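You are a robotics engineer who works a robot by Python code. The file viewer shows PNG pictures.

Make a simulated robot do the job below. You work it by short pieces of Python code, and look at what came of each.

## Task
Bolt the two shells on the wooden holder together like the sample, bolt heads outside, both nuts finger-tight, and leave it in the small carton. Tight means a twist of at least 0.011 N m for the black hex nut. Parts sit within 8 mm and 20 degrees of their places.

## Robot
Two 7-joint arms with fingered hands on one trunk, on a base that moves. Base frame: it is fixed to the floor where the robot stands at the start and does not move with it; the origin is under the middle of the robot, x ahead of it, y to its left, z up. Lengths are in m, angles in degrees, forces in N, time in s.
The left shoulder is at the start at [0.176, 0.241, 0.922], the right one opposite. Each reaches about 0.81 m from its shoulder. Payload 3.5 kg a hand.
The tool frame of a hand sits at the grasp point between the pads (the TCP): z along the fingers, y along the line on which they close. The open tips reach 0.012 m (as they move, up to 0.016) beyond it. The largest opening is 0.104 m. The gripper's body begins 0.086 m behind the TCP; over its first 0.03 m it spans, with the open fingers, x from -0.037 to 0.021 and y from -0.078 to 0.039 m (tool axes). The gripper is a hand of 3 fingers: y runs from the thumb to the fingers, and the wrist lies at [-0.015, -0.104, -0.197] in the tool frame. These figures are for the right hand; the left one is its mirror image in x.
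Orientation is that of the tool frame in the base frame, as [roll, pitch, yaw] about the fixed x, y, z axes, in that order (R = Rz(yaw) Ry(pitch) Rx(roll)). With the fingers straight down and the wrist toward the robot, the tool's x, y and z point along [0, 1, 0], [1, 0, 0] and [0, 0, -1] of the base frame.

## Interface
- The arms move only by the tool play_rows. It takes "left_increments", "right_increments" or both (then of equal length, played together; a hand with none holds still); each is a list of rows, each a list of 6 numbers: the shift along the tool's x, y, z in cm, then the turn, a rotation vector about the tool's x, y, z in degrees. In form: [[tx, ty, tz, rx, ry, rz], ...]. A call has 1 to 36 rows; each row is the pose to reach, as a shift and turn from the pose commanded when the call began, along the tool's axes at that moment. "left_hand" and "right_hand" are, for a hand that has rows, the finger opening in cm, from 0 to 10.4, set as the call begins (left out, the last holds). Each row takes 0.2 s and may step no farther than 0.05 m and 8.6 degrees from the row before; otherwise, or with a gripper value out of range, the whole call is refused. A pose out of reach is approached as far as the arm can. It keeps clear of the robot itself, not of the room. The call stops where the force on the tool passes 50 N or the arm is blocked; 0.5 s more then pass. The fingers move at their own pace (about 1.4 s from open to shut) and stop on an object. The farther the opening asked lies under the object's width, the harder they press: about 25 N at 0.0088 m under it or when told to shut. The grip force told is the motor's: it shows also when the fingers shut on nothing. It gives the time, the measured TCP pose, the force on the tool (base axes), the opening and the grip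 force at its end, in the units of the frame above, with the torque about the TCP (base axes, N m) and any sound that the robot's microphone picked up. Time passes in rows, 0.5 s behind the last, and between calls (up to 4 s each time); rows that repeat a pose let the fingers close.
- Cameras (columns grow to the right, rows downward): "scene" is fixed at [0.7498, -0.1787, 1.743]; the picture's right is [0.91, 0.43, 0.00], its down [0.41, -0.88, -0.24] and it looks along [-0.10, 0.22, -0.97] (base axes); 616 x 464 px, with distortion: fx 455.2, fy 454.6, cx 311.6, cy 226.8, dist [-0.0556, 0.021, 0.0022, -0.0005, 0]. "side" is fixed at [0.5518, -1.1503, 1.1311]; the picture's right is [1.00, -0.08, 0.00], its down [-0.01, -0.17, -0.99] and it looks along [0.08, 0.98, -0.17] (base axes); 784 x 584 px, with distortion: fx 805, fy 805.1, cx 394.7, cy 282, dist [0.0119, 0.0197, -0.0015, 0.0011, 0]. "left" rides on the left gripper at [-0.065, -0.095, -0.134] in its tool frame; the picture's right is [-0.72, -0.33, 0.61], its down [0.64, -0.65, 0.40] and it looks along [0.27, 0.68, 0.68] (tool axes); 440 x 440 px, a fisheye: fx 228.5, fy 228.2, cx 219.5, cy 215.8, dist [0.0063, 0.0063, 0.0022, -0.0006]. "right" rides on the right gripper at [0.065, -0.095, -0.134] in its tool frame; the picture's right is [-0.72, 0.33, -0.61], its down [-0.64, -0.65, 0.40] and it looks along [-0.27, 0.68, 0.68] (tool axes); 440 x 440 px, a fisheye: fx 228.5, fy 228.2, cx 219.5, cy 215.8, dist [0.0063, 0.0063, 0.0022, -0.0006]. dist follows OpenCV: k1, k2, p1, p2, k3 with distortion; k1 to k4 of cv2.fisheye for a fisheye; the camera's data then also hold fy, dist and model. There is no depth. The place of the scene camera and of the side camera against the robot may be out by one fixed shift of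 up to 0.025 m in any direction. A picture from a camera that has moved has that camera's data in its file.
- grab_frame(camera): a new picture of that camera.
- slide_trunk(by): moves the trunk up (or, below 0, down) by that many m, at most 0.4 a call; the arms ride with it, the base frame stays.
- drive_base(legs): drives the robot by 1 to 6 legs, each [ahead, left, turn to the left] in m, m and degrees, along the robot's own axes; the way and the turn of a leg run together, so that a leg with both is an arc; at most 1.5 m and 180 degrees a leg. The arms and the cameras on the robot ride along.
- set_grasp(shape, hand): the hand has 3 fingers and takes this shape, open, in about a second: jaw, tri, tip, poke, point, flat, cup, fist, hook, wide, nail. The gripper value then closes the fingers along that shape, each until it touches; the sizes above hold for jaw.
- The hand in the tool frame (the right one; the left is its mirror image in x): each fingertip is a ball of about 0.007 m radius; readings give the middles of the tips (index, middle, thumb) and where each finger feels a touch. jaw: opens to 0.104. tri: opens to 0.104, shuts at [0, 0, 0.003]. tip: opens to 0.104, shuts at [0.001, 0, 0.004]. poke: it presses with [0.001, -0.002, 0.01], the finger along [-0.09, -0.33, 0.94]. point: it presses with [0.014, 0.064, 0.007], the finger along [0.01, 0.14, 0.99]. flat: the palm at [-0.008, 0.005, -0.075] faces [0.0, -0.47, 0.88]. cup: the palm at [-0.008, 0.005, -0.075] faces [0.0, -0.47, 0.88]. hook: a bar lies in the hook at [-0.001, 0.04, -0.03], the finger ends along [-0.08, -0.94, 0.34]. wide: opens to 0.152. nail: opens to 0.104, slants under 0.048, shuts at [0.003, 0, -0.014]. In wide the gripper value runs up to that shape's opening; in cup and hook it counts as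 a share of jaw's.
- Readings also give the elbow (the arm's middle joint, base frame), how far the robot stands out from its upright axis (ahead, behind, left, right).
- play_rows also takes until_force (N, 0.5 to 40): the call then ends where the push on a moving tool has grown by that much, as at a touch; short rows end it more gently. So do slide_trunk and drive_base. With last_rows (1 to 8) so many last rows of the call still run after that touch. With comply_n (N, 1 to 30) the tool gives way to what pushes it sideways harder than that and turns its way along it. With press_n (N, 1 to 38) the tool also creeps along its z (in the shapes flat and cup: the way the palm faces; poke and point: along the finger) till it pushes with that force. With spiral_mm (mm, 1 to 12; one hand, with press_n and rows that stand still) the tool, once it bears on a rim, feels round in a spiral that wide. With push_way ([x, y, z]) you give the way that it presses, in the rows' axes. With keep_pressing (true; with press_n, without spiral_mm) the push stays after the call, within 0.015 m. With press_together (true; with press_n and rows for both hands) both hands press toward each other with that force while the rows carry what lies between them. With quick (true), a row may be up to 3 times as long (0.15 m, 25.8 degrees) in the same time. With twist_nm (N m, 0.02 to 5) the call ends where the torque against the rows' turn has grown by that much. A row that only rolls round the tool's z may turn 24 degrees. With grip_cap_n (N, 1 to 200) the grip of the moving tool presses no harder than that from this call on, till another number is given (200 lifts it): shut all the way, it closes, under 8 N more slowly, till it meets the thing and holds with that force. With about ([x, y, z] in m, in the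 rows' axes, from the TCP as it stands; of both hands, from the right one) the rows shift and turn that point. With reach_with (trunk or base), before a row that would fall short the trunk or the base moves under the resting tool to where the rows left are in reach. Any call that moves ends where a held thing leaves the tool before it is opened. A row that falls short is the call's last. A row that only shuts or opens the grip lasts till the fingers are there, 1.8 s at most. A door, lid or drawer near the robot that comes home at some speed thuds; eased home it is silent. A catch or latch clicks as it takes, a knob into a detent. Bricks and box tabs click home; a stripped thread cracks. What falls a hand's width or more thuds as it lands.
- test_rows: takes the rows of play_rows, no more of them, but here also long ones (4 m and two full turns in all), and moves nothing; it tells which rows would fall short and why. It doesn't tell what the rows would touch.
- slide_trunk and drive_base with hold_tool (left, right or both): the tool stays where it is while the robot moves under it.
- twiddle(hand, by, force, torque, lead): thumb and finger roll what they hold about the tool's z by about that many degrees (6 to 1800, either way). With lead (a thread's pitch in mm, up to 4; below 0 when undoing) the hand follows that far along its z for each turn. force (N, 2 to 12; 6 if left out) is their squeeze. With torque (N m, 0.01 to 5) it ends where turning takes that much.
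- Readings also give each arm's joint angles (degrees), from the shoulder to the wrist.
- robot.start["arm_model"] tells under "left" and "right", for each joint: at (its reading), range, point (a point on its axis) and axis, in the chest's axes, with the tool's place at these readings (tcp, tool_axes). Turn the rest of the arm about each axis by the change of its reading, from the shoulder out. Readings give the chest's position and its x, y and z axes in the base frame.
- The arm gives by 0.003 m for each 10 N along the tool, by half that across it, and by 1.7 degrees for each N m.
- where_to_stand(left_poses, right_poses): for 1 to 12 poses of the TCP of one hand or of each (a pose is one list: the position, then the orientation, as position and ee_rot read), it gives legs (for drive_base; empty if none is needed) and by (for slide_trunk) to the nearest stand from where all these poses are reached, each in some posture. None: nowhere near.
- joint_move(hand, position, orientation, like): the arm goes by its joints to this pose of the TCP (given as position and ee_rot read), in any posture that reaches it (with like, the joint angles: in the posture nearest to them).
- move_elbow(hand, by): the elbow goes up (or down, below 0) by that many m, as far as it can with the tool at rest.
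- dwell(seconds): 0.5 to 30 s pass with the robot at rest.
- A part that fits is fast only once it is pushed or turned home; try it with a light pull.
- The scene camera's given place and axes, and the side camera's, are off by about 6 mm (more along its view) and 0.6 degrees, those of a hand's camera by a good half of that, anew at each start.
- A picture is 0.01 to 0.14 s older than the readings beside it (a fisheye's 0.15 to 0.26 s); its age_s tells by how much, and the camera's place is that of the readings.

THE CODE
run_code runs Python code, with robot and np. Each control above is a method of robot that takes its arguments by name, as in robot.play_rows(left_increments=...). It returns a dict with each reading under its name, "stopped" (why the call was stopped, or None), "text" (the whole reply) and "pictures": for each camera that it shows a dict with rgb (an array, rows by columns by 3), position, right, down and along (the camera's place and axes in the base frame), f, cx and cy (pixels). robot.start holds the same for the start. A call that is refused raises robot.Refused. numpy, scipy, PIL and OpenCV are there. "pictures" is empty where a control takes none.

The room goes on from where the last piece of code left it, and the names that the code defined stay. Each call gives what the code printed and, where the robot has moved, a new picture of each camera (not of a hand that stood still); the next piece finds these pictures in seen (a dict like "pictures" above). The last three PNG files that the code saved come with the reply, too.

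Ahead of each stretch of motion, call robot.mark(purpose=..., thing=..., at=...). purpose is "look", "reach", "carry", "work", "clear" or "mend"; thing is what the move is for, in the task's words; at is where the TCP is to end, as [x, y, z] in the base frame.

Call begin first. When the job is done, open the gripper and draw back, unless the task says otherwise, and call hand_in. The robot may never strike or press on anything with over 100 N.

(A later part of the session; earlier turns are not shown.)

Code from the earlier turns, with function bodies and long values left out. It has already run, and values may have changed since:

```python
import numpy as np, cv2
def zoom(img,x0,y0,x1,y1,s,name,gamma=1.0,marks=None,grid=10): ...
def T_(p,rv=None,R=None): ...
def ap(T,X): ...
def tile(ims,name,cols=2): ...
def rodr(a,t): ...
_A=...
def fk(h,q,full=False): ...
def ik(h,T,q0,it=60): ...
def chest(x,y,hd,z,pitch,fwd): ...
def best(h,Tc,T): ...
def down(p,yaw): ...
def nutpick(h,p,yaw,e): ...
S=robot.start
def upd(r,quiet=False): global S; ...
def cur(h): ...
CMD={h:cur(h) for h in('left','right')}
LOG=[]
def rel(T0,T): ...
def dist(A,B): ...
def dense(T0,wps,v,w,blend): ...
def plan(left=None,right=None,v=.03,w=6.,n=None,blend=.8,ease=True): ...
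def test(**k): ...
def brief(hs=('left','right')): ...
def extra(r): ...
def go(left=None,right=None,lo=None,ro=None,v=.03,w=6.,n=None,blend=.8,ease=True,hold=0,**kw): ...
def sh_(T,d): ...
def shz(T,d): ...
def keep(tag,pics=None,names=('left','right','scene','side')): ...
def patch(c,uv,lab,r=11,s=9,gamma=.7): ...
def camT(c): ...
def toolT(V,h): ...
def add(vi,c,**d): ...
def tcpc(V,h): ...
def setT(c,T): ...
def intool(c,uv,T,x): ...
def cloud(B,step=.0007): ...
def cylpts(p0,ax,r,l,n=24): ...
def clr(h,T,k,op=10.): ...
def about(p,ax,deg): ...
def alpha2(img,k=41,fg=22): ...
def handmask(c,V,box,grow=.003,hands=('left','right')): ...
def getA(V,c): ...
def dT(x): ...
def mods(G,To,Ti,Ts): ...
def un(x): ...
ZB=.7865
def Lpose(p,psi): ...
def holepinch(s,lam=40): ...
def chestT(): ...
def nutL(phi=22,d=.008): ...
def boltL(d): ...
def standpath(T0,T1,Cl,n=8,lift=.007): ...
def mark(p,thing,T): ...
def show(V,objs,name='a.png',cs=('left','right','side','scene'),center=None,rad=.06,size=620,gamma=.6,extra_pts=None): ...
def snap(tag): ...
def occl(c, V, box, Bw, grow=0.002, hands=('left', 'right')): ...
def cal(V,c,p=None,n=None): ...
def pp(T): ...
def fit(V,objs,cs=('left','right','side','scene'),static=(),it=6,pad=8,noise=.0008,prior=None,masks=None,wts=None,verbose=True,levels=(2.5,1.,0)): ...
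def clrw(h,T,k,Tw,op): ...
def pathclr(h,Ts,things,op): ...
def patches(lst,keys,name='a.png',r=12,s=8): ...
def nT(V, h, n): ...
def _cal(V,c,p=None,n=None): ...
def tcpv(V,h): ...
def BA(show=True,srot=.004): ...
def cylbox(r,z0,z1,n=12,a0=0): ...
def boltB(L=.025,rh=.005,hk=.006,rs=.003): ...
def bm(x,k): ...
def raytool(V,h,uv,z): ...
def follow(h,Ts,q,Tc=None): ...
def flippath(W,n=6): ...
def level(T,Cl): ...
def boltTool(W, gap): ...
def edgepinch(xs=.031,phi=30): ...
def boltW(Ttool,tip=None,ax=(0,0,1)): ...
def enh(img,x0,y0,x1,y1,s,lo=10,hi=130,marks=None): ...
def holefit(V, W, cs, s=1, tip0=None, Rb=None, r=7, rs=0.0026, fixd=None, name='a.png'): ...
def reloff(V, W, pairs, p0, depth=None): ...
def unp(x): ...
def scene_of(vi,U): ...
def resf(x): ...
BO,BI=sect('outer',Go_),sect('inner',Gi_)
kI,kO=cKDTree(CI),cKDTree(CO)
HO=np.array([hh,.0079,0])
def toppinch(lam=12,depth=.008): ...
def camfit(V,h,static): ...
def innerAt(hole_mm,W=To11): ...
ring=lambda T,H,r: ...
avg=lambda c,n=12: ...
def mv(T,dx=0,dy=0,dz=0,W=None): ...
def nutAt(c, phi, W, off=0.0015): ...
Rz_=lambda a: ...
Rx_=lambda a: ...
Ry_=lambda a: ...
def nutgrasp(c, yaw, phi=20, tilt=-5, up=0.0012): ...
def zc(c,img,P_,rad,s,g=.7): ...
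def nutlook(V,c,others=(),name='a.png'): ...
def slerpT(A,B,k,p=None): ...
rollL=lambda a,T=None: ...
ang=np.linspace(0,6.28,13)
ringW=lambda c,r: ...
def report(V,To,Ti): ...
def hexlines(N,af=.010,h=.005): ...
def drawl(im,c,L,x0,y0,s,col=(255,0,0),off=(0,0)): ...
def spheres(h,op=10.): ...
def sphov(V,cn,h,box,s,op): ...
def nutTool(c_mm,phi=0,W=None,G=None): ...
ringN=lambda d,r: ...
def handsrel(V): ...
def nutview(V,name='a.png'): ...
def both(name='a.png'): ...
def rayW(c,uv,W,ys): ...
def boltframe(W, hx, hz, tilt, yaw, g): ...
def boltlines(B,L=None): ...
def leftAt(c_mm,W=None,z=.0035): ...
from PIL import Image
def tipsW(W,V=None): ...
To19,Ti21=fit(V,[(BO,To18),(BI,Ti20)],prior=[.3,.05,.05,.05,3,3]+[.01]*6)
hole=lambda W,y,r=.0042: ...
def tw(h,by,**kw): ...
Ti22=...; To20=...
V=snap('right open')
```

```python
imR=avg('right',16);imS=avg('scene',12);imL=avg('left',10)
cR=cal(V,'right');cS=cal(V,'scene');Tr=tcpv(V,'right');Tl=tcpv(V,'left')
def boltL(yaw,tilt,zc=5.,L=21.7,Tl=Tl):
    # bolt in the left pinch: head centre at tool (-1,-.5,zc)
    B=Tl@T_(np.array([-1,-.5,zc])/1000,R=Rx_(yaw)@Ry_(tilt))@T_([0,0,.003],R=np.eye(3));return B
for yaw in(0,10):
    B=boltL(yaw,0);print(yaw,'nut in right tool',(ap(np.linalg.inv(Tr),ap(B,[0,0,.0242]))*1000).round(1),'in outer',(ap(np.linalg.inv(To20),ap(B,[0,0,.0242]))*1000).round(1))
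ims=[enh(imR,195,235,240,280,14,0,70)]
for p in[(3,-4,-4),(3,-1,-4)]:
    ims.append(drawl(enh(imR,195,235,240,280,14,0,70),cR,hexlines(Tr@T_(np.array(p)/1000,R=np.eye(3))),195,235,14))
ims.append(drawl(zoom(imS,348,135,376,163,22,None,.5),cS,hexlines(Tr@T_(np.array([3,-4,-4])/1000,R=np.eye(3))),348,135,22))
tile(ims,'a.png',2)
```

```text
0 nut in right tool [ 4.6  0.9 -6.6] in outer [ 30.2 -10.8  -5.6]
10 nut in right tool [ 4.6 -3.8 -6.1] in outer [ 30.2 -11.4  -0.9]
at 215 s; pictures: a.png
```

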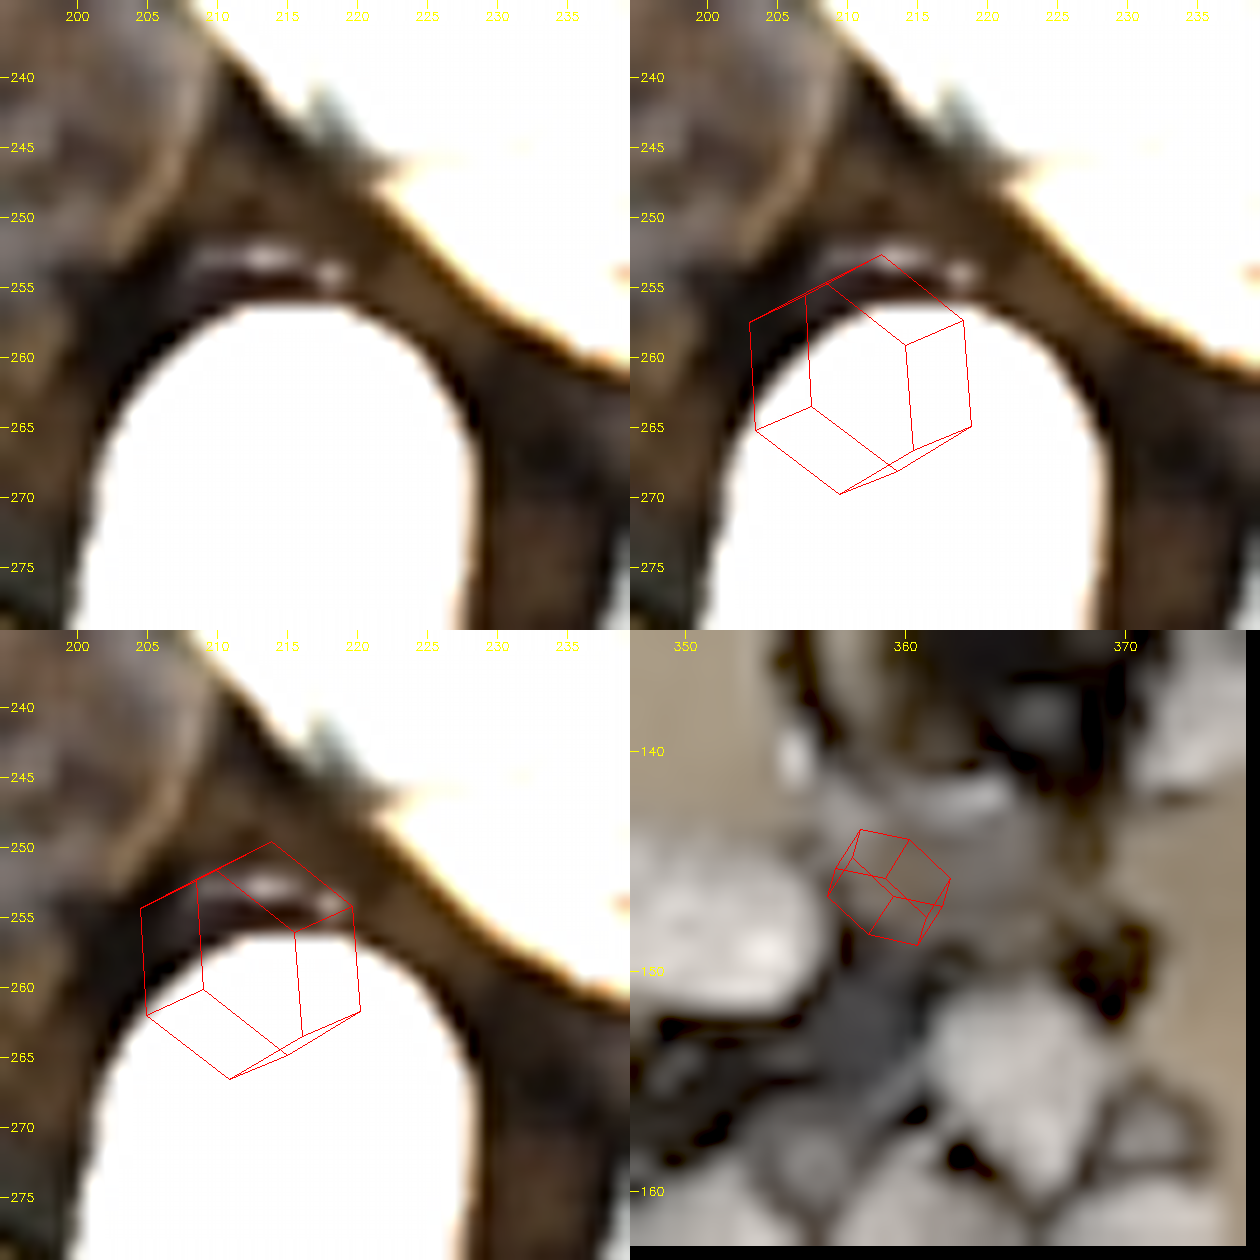

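```python
T1=shz(CMD['right'],[0,-.0022,0]);T2=shz(CMD['right'],[0,-.0022,.0052])
mark('mend','nut',T2)
r=go(right=[T1,T2],n=6,hold=2,until_force=2.5)
brief(['left'])
V=snap('right deeper')
both('a.png')
```

```text
t 216.5
  + left_mean force : [-0.01, 0.18, 0.33]
  + left_touch : [[-0.0011, 0.0047, 0.0029], None, [-0.0011, -0.0051, 0.0029]]
  + right_mean force : [-0.07, -0.74, -0.33]
  + right_touch : [[0.0059, 0.0115, -0.0062], None, None]
  + right joints allow a turn about the tool's z of : [10.0, 0.0]
right pos [0.6638, 0.2205, 0.8289] rot [179.7, -84.6, 84.9] F [-0.1, -0.9, -0.4] M [0.01, -0.01, 0.01] open 0.0132 grip 0.2 
   tips [[0.0023, 0.0142, -0.0136], [-0.0076, -0.0035, -0.0466], [0.0029, -0.0146, -0.0148]] q [23.8, 11.3, -55.5, 91.1, 68.8, -6.5, 35.3] err(tool mm,deg) [ 2.   0.3 -1.2  0.1  0.2  0.1]
left pos [0.6682, 0.2419, 0.8334] rot [115.1, 89.5, 18.0] F [-0.8, 1.0, -0.1] M [-0.03, 0.01, 0.0] open 0.0057 grip 9.2 
   tips [[-0.0019, 0.009, 0.0039], [0.0095, -0.0027, -0.058], [-0.0001, -0.0095, 0.0028]] q [-7.3, 24.0, 2.0, 100.7, 120.5, -46.1, -10.0] err(tool mm,deg) [-1.2 -0.8  2.1 -0.4 -0.2  0.1]
right deeper 67 left cam-cmd [ 0.8 -0.8  0.5] read-cmd [-1.1 -2.   1.1] rot [-0.4 -0.3  0.2]
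right deeper 67 right cam-cmd [-0.7 -0.7  1.4] read-cmd [ 0.2 -1.   2.1] rot [0.1 0.2 0. ]
at 217 s; pictures: scene, right, side, a.png
```

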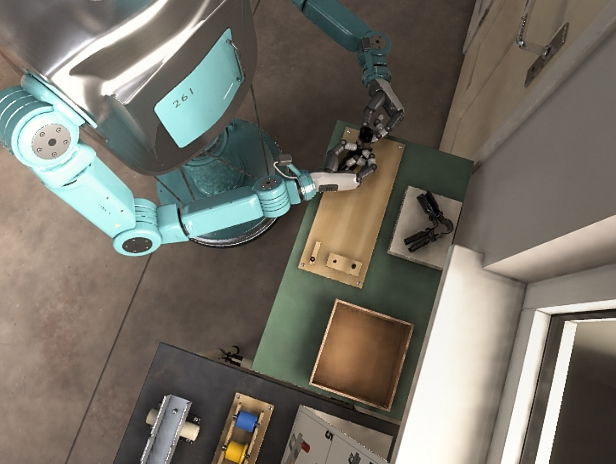

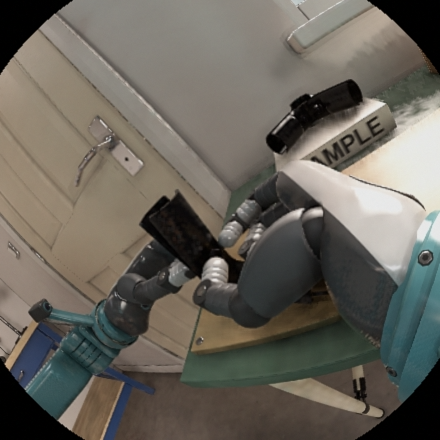

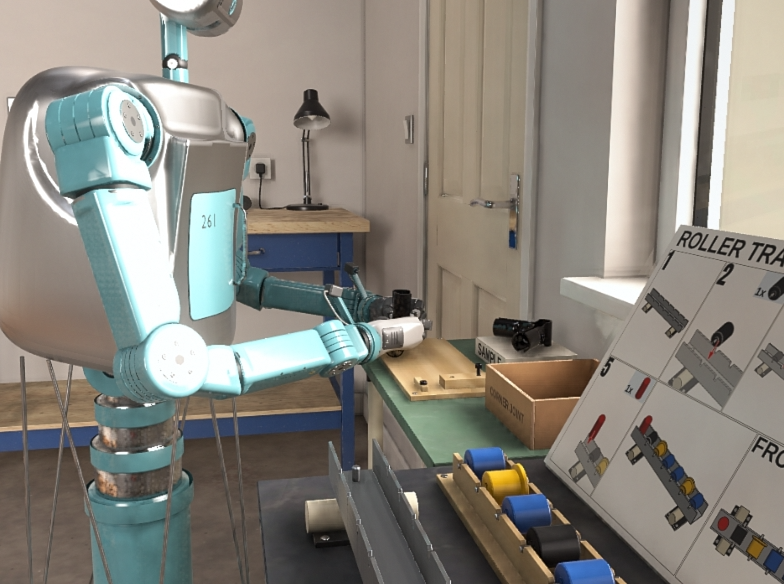

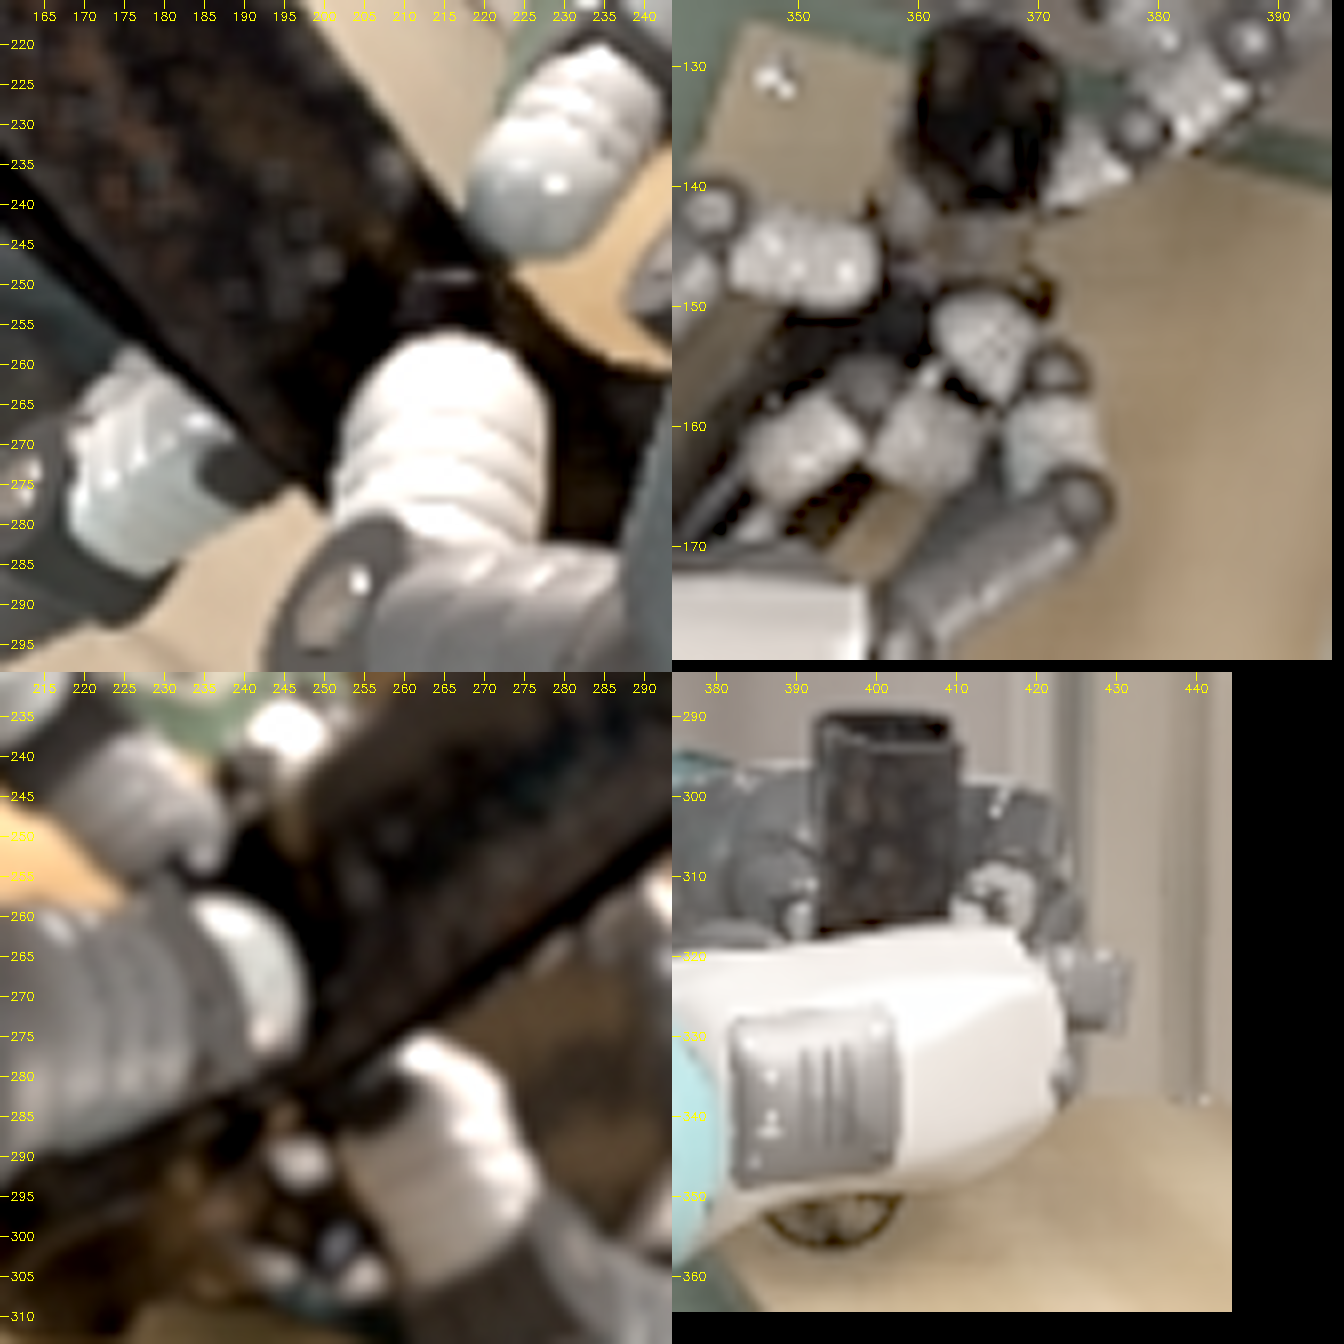

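```python
def nutfit(ps,name='a.png',rots=(0,)):
    imR=avg('right',16);cR=cal(V,'right');Tr=tcpv(V,'right')
    ims=[enh(imR,195,235,240,280,14,0,70)]
    for p in ps:
        ims.append(drawl(enh(imR,195,235,240,280,14,0,70),cR,hexlines(Tr@T_(np.array(p[:3])/1000,R=Rz_(p[3] if len(p)>3 else 0))),195,235,14))
    tile(ims,name,2)
nutfit([(3,-1,-7.5,30),(3,-1,-9.5,30),(3,-1,-9.5,0)])
Tr=tcpv(V,'right');Tl=tcpv(V,'left')
for yaw in(0,5,10):
    B=boltL(yaw,0,Tl=Tl);print(yaw,'nut in right tool',(ap(np.linalg.inv(Tr),ap(B,[0,0,.0242]))*1000).round(1))
```

```text
0 nut in right tool [ 4.5  3.5 -9.8]
5 nut in right tool [ 4.5  1.1 -9.6]
10 nut in right tool [ 4.5 -1.2 -9.2]
at 217 s; pictures: a.png
```

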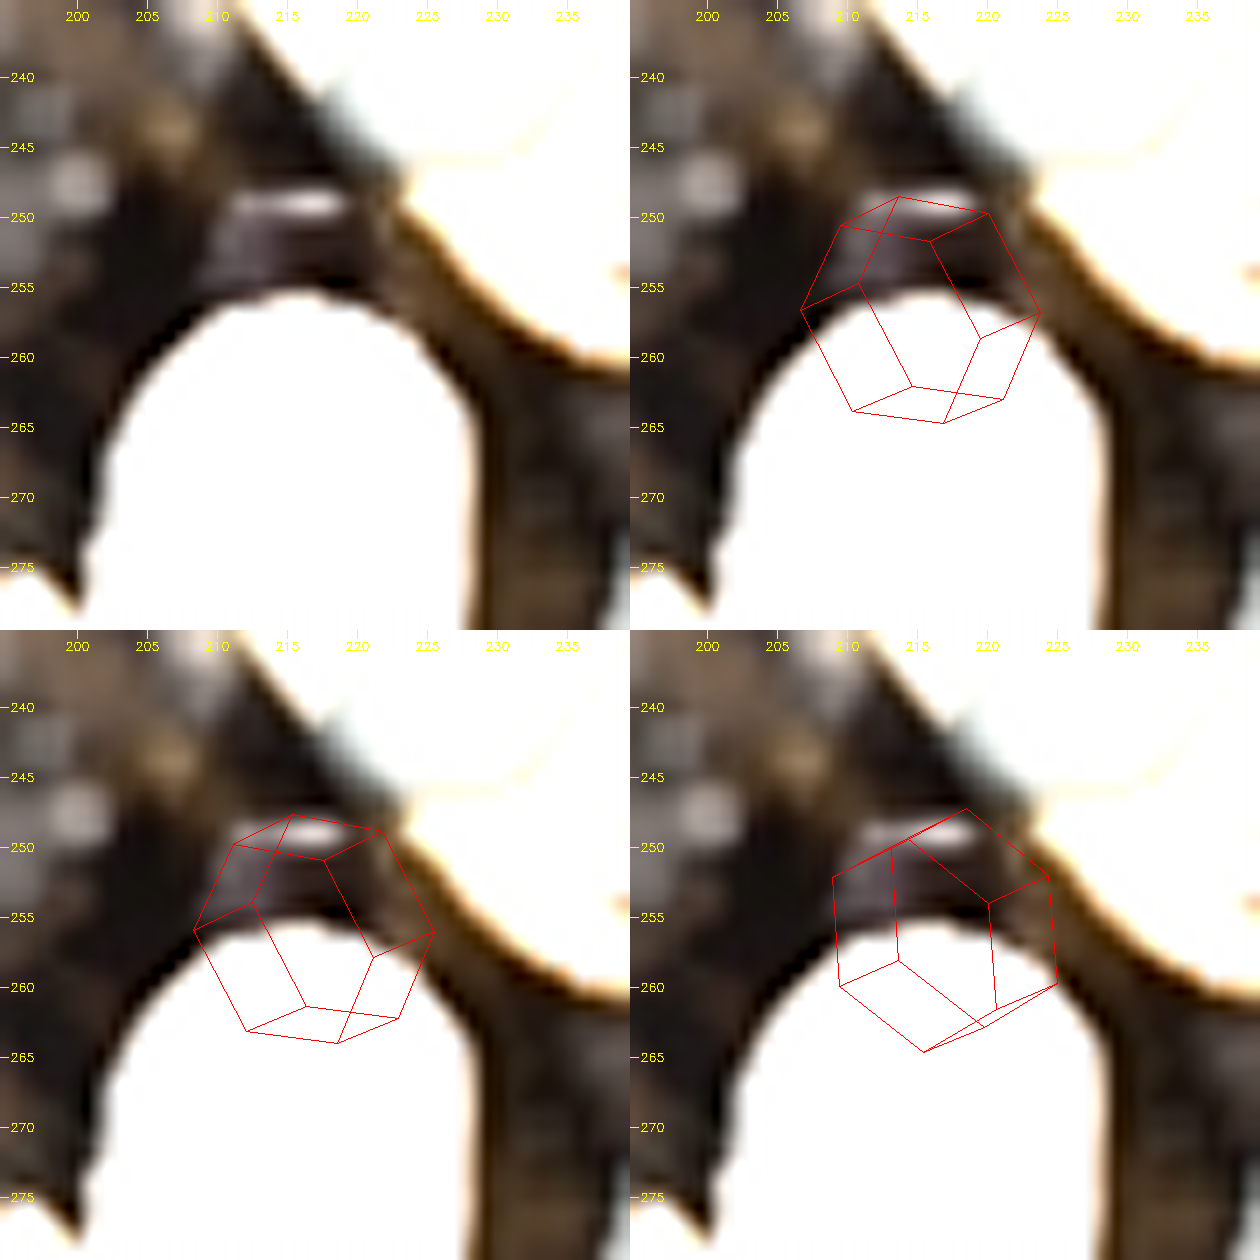

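```python
T2=shz(CMD['right'],[-.0007,0,.0025])
mark('mend','nut',T2)
r=go(right=T2,n=2,hold=2,ease=False)
brief(['left'])
r=go(right=T2.copy(),ro=0,n=1,hold=4,grip_cap_n=6,ease=False)
brief(['left'])
both('a.png')
```

```text
t 217.5
  + left_mean force : [-0.31, -0.11, 0.52]
  + left_touch : [[-0.0004, 0.0054, 0.0044], None, [-0.002, -0.0058, 0.0025]]
  + right_mean force : [-0.32, -0.41, 0.49]
  + right_touch : [None, [-0.0156, 0.0026, -0.0317], None]
  + right joints allow a turn about the tool's z of : [10.0, 0.0]
right pos [0.6633, 0.2237, 0.828] rot [179.7, -84.6, 84.9] F [-0.2, 0.4, 0.3] M [0.0, 0.01, 0.0] open 0.0143 grip 0.0 
   tips [[0.0032, 0.014, -0.0143], [-0.0076, -0.0035, -0.0466], [0.0029, -0.0146, -0.0148]] q [23.9, 10.8, -55.7, 90.6, 68.8, -6.3, 35.1] err(tool mm,deg) [ 2.1 -0.5 -0.5  0.1  0.2  0.1]
left pos [0.6682, 0.2419, 0.8335] rot [110.1, 89.6, 13.0] F [-0.2, 0.9, 0.7] M [0.02, 0.01, -0.04] open 0.0057 grip 8.7 
   tips [[-0.0019, 0.009, 0.0039], [0.0095, -0.0027, -0.058], [-0.0001, -0.0095, 0.0028]] q [-7.3, 24.0, 2.0, 100.7, 120.5, -46.1, -10.0] err(tool mm,deg) [-1.3 -0.8  2.1 -0.4 -0.2  0. ]
t 219.3
  + left_mean force : [0.11, 0.55, 0.63]
  + left_touch : [[-0.0013, 0.004, 0.0043], None, [-0.0011, -0.0053, 0.0029]]
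  + right_mean force : [-0.43, -0.58, 0.22]
  + right_touch : [[0.0053, 0.0056, -0.0122], None, [0.0025, -0.0065, -0.0135]]
  + right joints allow a turn about the tool's z of : [10.0, 0.0]
right pos [0.6633, 0.2232, 0.8279] rot [179.7, -84.6, 84.9] F [0.1, -1.9, -0.4] M [0.0, 0.0, -0.02] open 0.0071 grip 2.9 
   tips [[0.0022, 0.0104, -0.0146], [-0.0082, -0.003, -0.0556], [0.0019, -0.0113, -0.016]] q [23.9, 10.9, -55.7, 90.7, 68.8, -6.3, 35.1] err(tool mm,deg) [ 2.  -0.5 -1.   0.1  0.2  0.1]
left pos [0.6683, 0.2419, 0.8335] rot [110.1, 89.6, 13.0] F [1.0, 1.4, 0.6] M [-0.04, -0.01, 0.0] open 0.0057 grip 9.2 
   tips [[-0.0019, 0.009, 0.0039], [0.0095, -0.0027, -0.058], [-0.0001, -0.0095, 0.0028]] q [-7.3, 24.0, 2.0, 100.7, 120.5, -46.1, -10.0] err(tool mm,deg) [-1.3 -0.7  2.1 -0.4 -0.2  0. ]
at 219 s; pictures: scene, right, side, a.png
```

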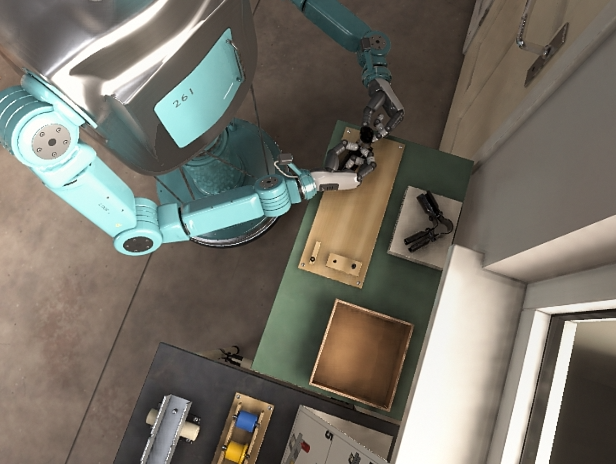

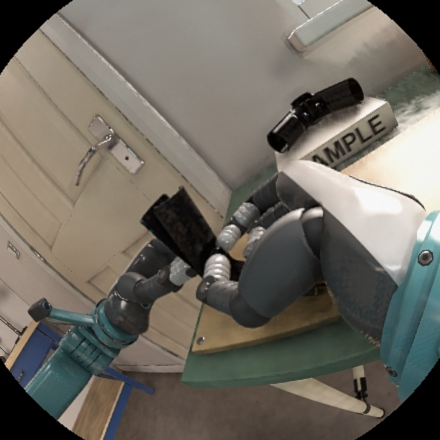

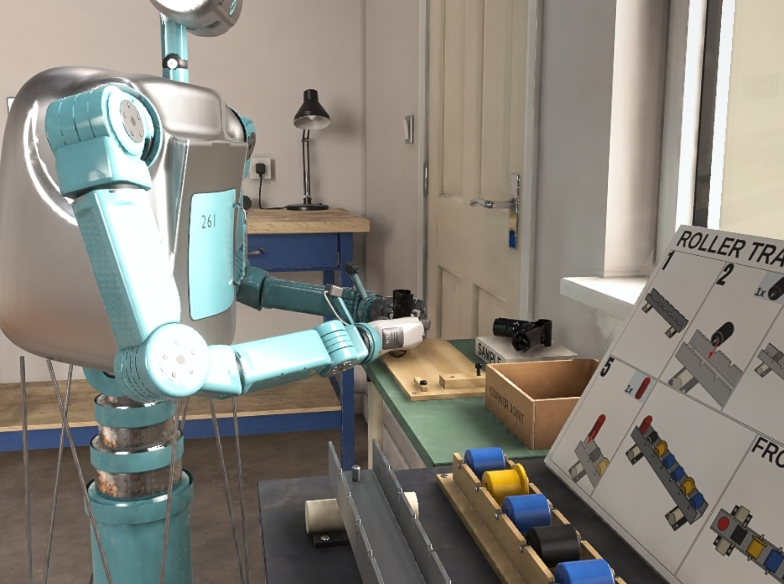

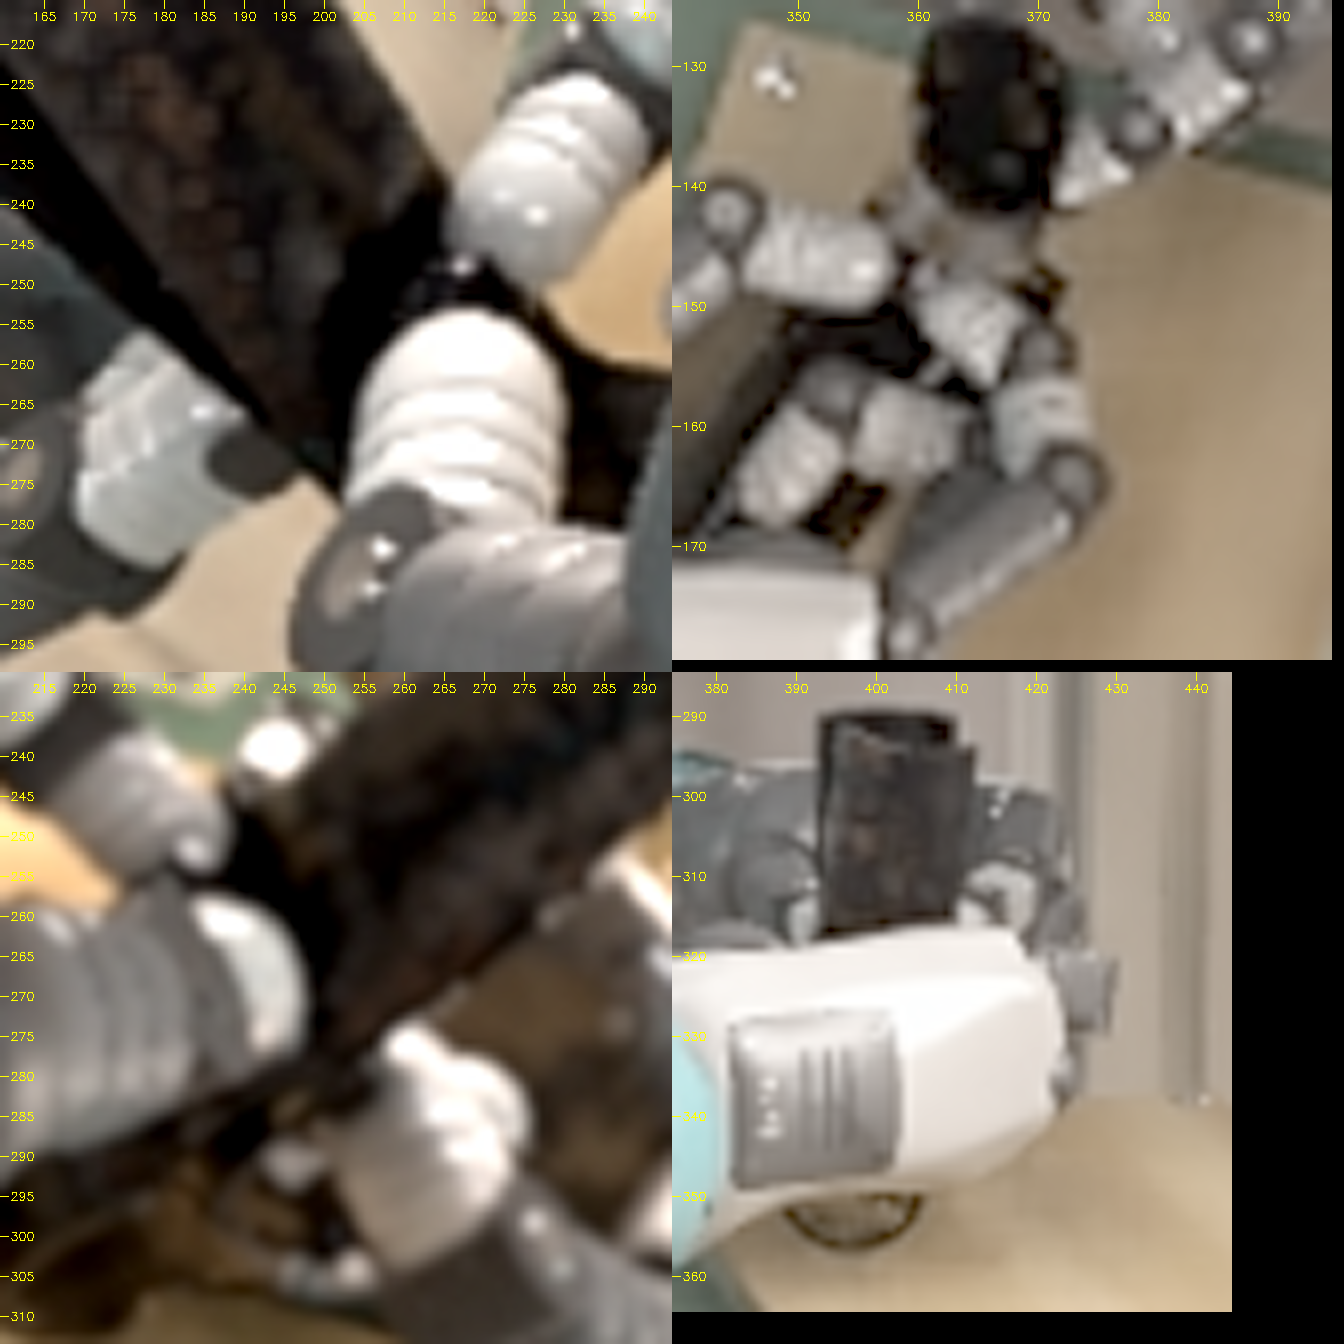

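```python
mark('work','nut',CMD['right'])
def tw(h,by,**kw):
    r=upd(robot.twiddle(hand=h,by=by,**kw),True);LOG.append(r['text']);print('t',r['t']);extra(r);return r
r=tw('right',100,force=5,lead=1)
brief()
V=snap('tw2')
both('a.png')
```

```text
t 234.0
  + left_touch : [[-0.0021, 0.0057, 0.0054], None, [-0.0024, -0.0051, 0.0029]]
  + fingers rolled : 92.0
  + strokes : 7
STOPPED: it turns too hard, or the strokes slip, at about 0.08 N m
left pos [0.6688, 0.243, 0.8335] rot [110.1, 89.6, 13.0] F [1.0, 0.4, 0.1] M [0.02, 0.04, 0.0] open 0.0058 grip 9.2 
   tips [[-0.0019, 0.0085, 0.004], [0.0095, -0.0027, -0.058], [-0.0003, -0.0094, 0.0031]] q [-7.3, 24.0, 2.0, 100.7, 120.5, -46.1, -10.0] err(tool mm,deg) [-1.3 -0.3  0.9 -0.4 -0.2  0. ]
right pos [0.6635, 0.2198, 0.828] rot [179.7, -84.6, 84.9] F [-0.5, -1.2, 0.3] M [0.0, 0.02, -0.05] open 0.0147 grip 0.1 
   tips [[0.0068, 0.0138, -0.0144], [-0.0082, -0.0024, -0.0489], [-0.0012, -0.014, -0.0159]] q [23.8, 11.2, -55.5, 91.1, 68.8, -6.5, 35.2] err(tool mm,deg) [ 1.8  0.  -4.3  0.1  0.2  0.1]
tw2 68 left cam-cmd [ 1.2 -0.8  0.5] read-cmd [-0.5 -0.9  1.2] rot [-0.4 -0.3  0.2]
tw2 68 right cam-cmd [-0.1 -2.   2.2] read-cmd [-0.4 -4.1  2.2] rot [0.1 0.2 0.1]
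at 234 s; pictures: scene, right, side, a.png
```

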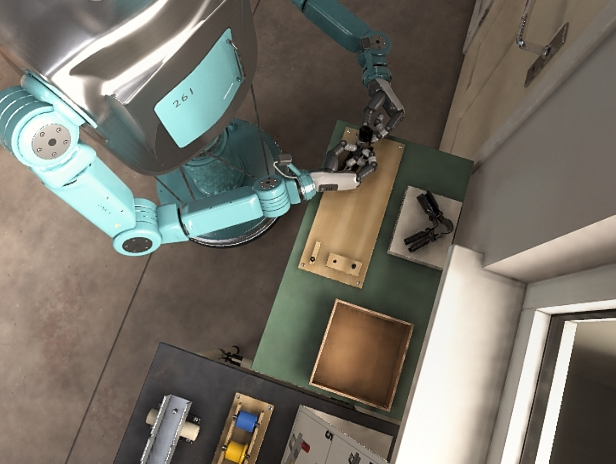

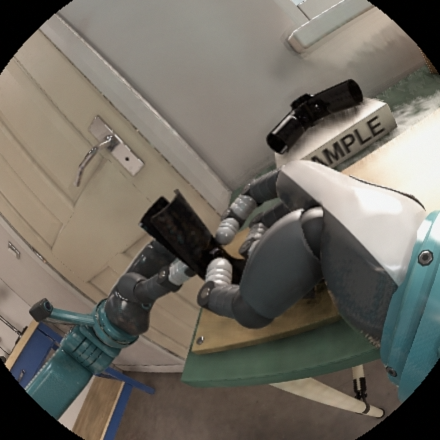

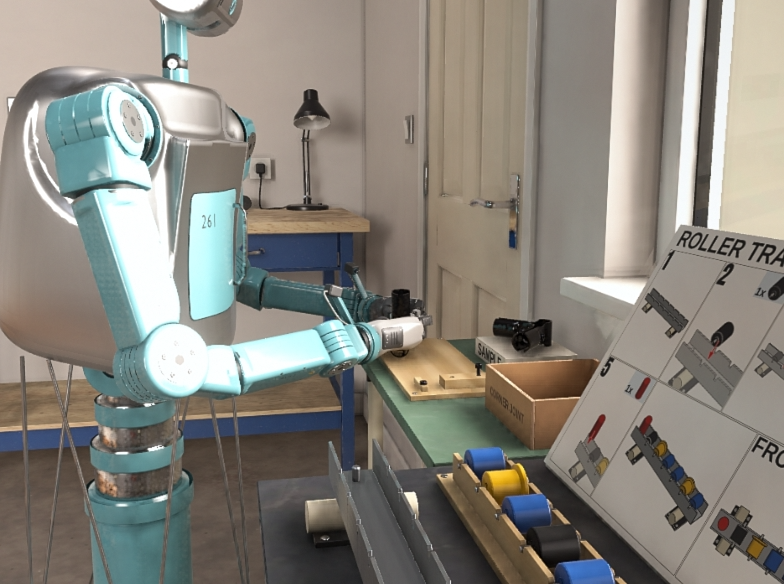

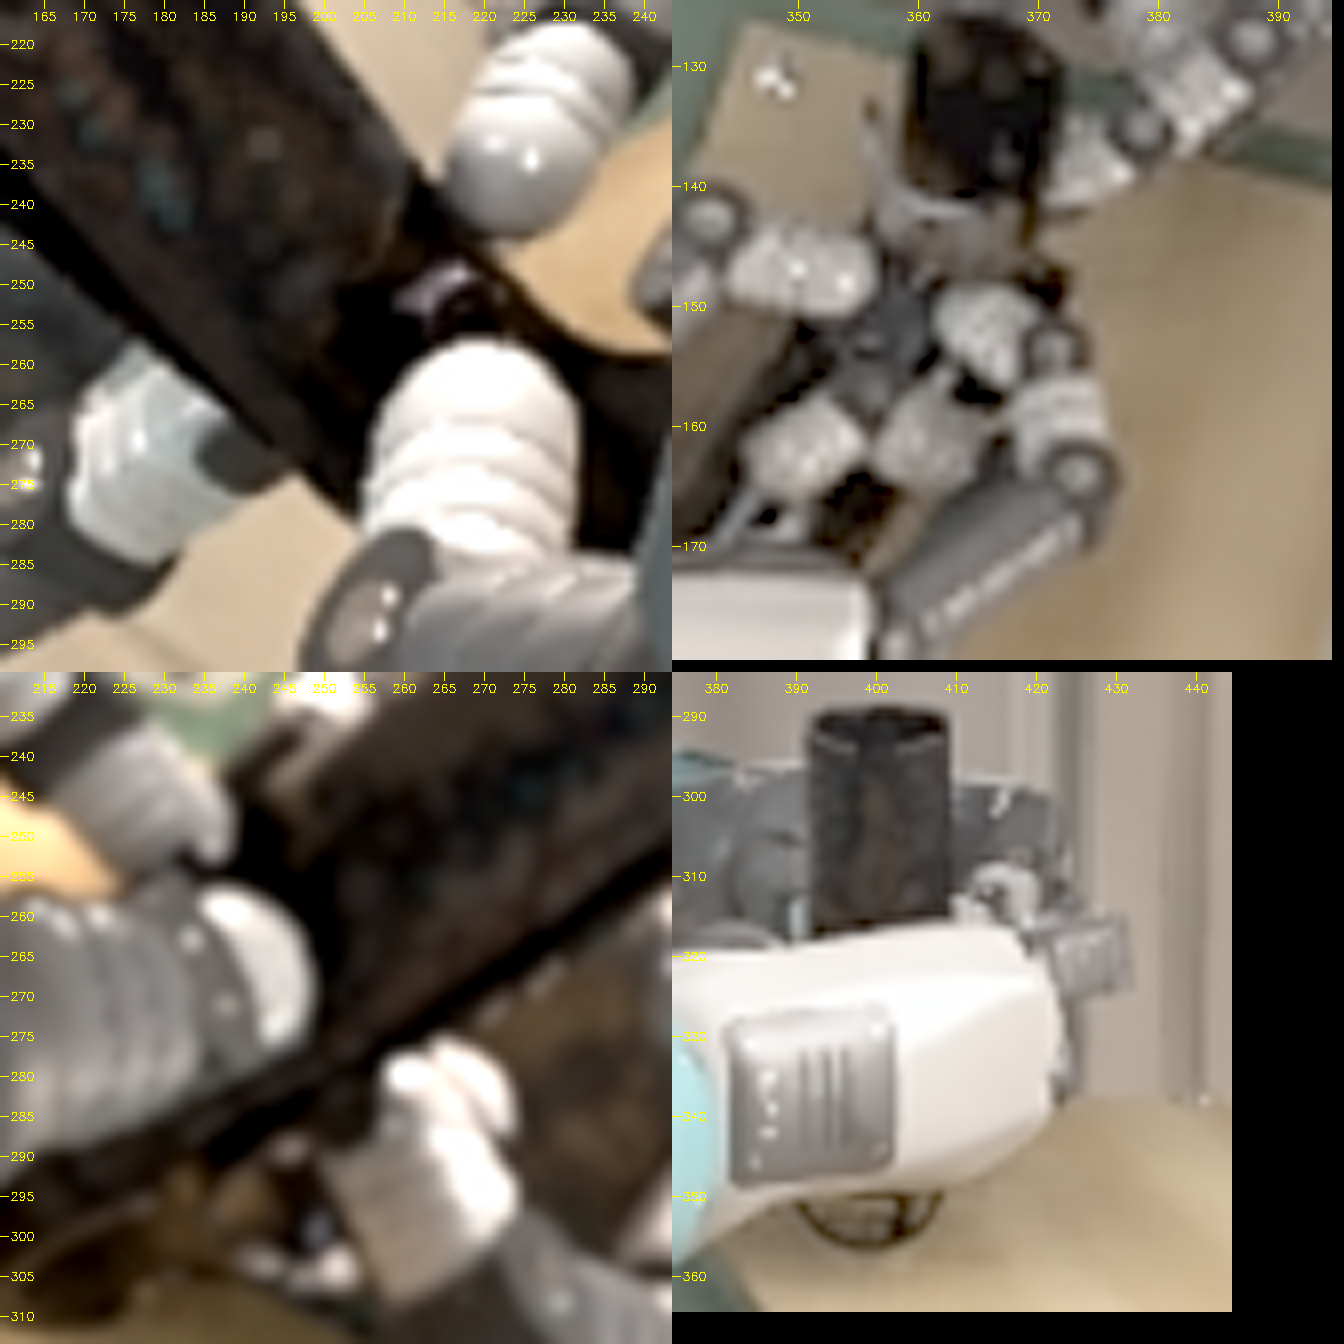

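```python
imR=avg('right',24);cR=cal(V,'right');Tr=tcpv(V,'right')
ims=[enh(imR,200,238,230,268,21,0,110),zoom(imR,200,238,230,268,21,None,.45,grid=5)]
for p in[(3,-.5,-7.5,15),(3.5,-.5,-8,45)]:
    N=Tr@T_(np.array(p[:3])/1000,R=Rz_(p[3]))
    L=hexlines(N)+[ap(N,np.c_[.003*np.cos(ang),.003*np.sin(ang),0*ang-.0025])]
    ims.append(drawl(enh(imR,200,238,230,268,21,0,110),cR,L,200,238,21))
tile(ims,'a.png',2)
Tl=tcpv(V,'left')
for yaw in(0,5,10):
    B=boltL(yaw,0,Tl=Tl);print(yaw,'nut in right tool',(ap(np.linalg.inv(Tr),ap(B,[0,0,.0242]))*1000).round(1))
```

```text
0 nut in right tool [  4.6   3.2 -10.9]
5 nut in right tool [  4.6   0.9 -10.8]
10 nut in right tool [  4.6  -1.5 -10.4]
at 234 s; pictures: a.png
```

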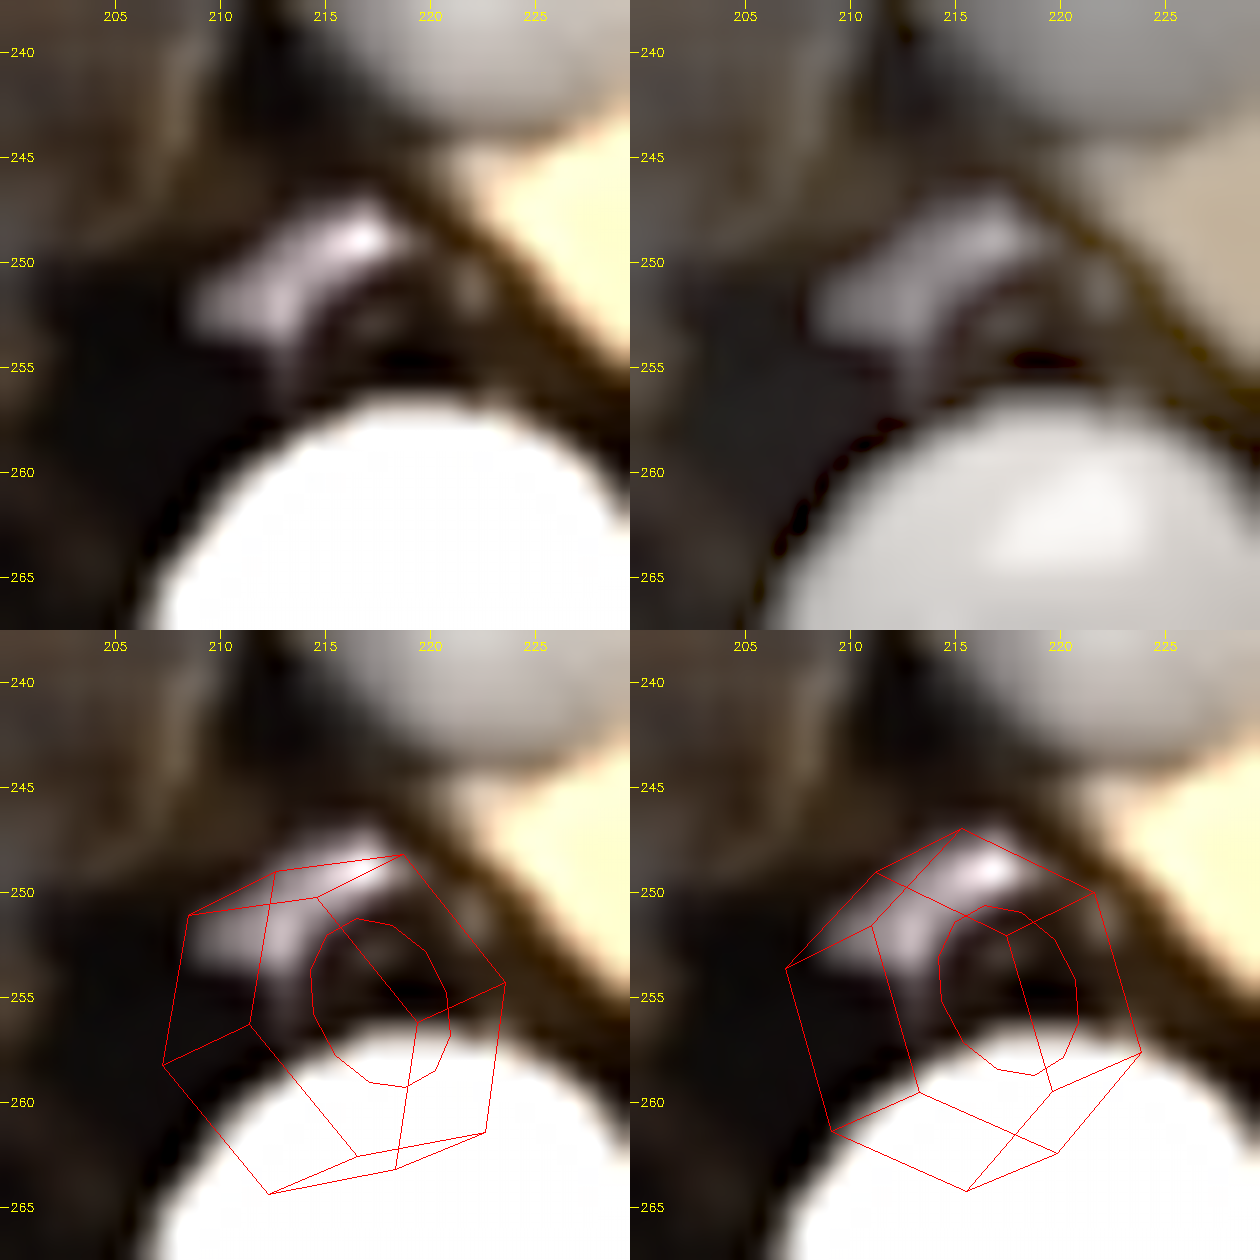

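```python
Tr=tcpv(V,'right');Tl=tcpv(V,'left')
nutw=ap(Tr,np.array([3.3,-.3,-8.7])/1000);headw=ap(Tl,np.array([-1.6,0,5.5])/1000)
ax=nutw-headw;print(np.linalg.norm(ax),'axis in left tool',(Tl[:3,:3].T@ax/np.linalg.norm(ax)).round(3),'world',(ax/np.linalg.norm(ax)).round(3))
To21,Ti23=fit(V,[(BO,To20),(BI,mv(To20,dy=4,dx=-2,W=To20))],prior=[.3,.02,.02,.02,3,3]+[.02]*6);report(V,To21,Ti23);print(np.round(rel(To19,To21),2))
print('bolt axis in outer',(To21[:3,:3].T@ax/np.linalg.norm(ax)).round(3),'head',(ap(np.linalg.inv(To21),headw)*1000).round(1),'nut',(ap(np.linalg.inv(To21),nutw)*1000).round(1))
print(_A['left'][3].T,_A['right'][3].T)
angs=list(range(40,-181,-20))
Ts=[about(headw,ax/np.linalg.norm(ax),a)@CMD['left'] for a in angs]
def floorclr(h,T,op):
    s=spheres(h,op);X=ap(T,s[:,:3]);z=X[:,2]-s[:,3]
    onb=X[:,1]-s[:,3]*.7<.2645+(X[:,0]-.608)*.126;ont=X[:,1]-s[:,3]*.7<.275+(X[:,0]-.585)*.126
    return round(float(min((z[onb]-ZB).min(initial=1),(z[ont]-.778).min(initial=1))*1000),1)
q=np.array(S['left_joint angles'])
F_=follow('left',Ts[2::-1],q)[::-1]+follow('left',Ts[3:],q)
for a,T,(q_,e,m) in zip(angs,Ts,F_):print(a,'floor',floorclr('left',T,6),'outer',clrw('left',T,kO,To21,6),q_.round(0),round(e,4),round(m,1))
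show(V,[ap(To21,BO),ap(Ti23,BI)],'a.png')
```

```text
0.025131943777622987 axis in left tool [ 0.083 -0.163  0.983] world [-0.282 -0.955 -0.086]
fit 285.7 moved [ 0.5 -0.4 -3.  10.  -0.  -0.  -2.1 -0.5  0.6  6.3  4.  -6.3] cam offs [ 1.1  0.1 -0.1 -0.7 -0.1 -1.2]
inner rel [-0.1  0.8  0.5 -4.3  3.9 -7.6] hole [26.1 -3.5  3.5] outer vs To14 [ 0.03  0.97  1.39 -0.48 -0.05 -0.04]
left tips in outer [[30.3, 17.7, -13.0], [28.6, 18.4, 4.9]] in inner [[31.1, 15.4, -14.7], [28.2, 14.5, 3.1]]
right tips in outer [[31.0, -13.8, -13.3], [23.3, -17.2, 14.4]] in inner [[36.0, -15.6, -17.1], [27.1, -22.1, 9.7]]
tip [28.7 -9.4 -5.2] nut [ 26.8 -10.2   2.2]
[ 0.05  0.08  0.21  0.84 -0.06  0.01]
bolt axis in outer [-0.078 -0.985  0.152] head [30.1 15.9 -3.5] nut [28.1 -8.9  0.4]
[[ -66.  -23. -147.    2. -164. -115. -172.]
 [ 170.  147.  147.  144.  164.  115.  172.]] [[ -66.  -23. -147.    2. -164. -115. -172.]
 [ 170.  147.  147.  144.  164.  115.  172.]]
40 floor 19.1 outer 2.0 [ 11.   7.  16.  70. 126. -87. -53.] 0.0 27.7
20 floor 27.8 outer 2.1 [  1.  10.  13.  86. 121. -69. -32.] 0.0 33.2
0 floor 27.5 outer 2.4 [ -7.  20.   6. 100. 115. -50.  -7.] 0.0 43.2
-20 floor 19.8 outer 2.1 [ -9.  38.  -5. 111. 104. -33.  27.] 0.0 32.8
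-40 floor 14.7 outer 0.1 [ -3.  54. -15. 118.  85. -30.  72.] 0.0 26.2
-60 floor 13.0 outer -3.4 [  7.  58. -20. 119.  80. -46.  99.] 0.0 24.8
-80 floor 23.4 outer -5.9 [ 21.  57. -27. 115.  85. -64. 114.] 0.0 28.9
-100 floor 23.6 outer -6.7 [ 35.  54. -36. 106.  94. -79. 125.] 0.0 36.3
-120 floor 26.4 outer -5.5 [ 48.  51. -47.  94. 105. -90. 134.] 0.0 25.3
-140 floor 31.0 outer -3.0 [ 60.  46. -62.  79. 118. -98. 140.] 0.0 16.7
-160 floor 36.2 outer -1.7 [  70.   39.  -79.   61.  133. -107.  144.] 0.0 8.4
-180 floor 41.6 outer -1.5 [  79.   27. -115.   38.  164. -115.  141.] 0.0153 0.0
at 234 s; pictures: a.png
```

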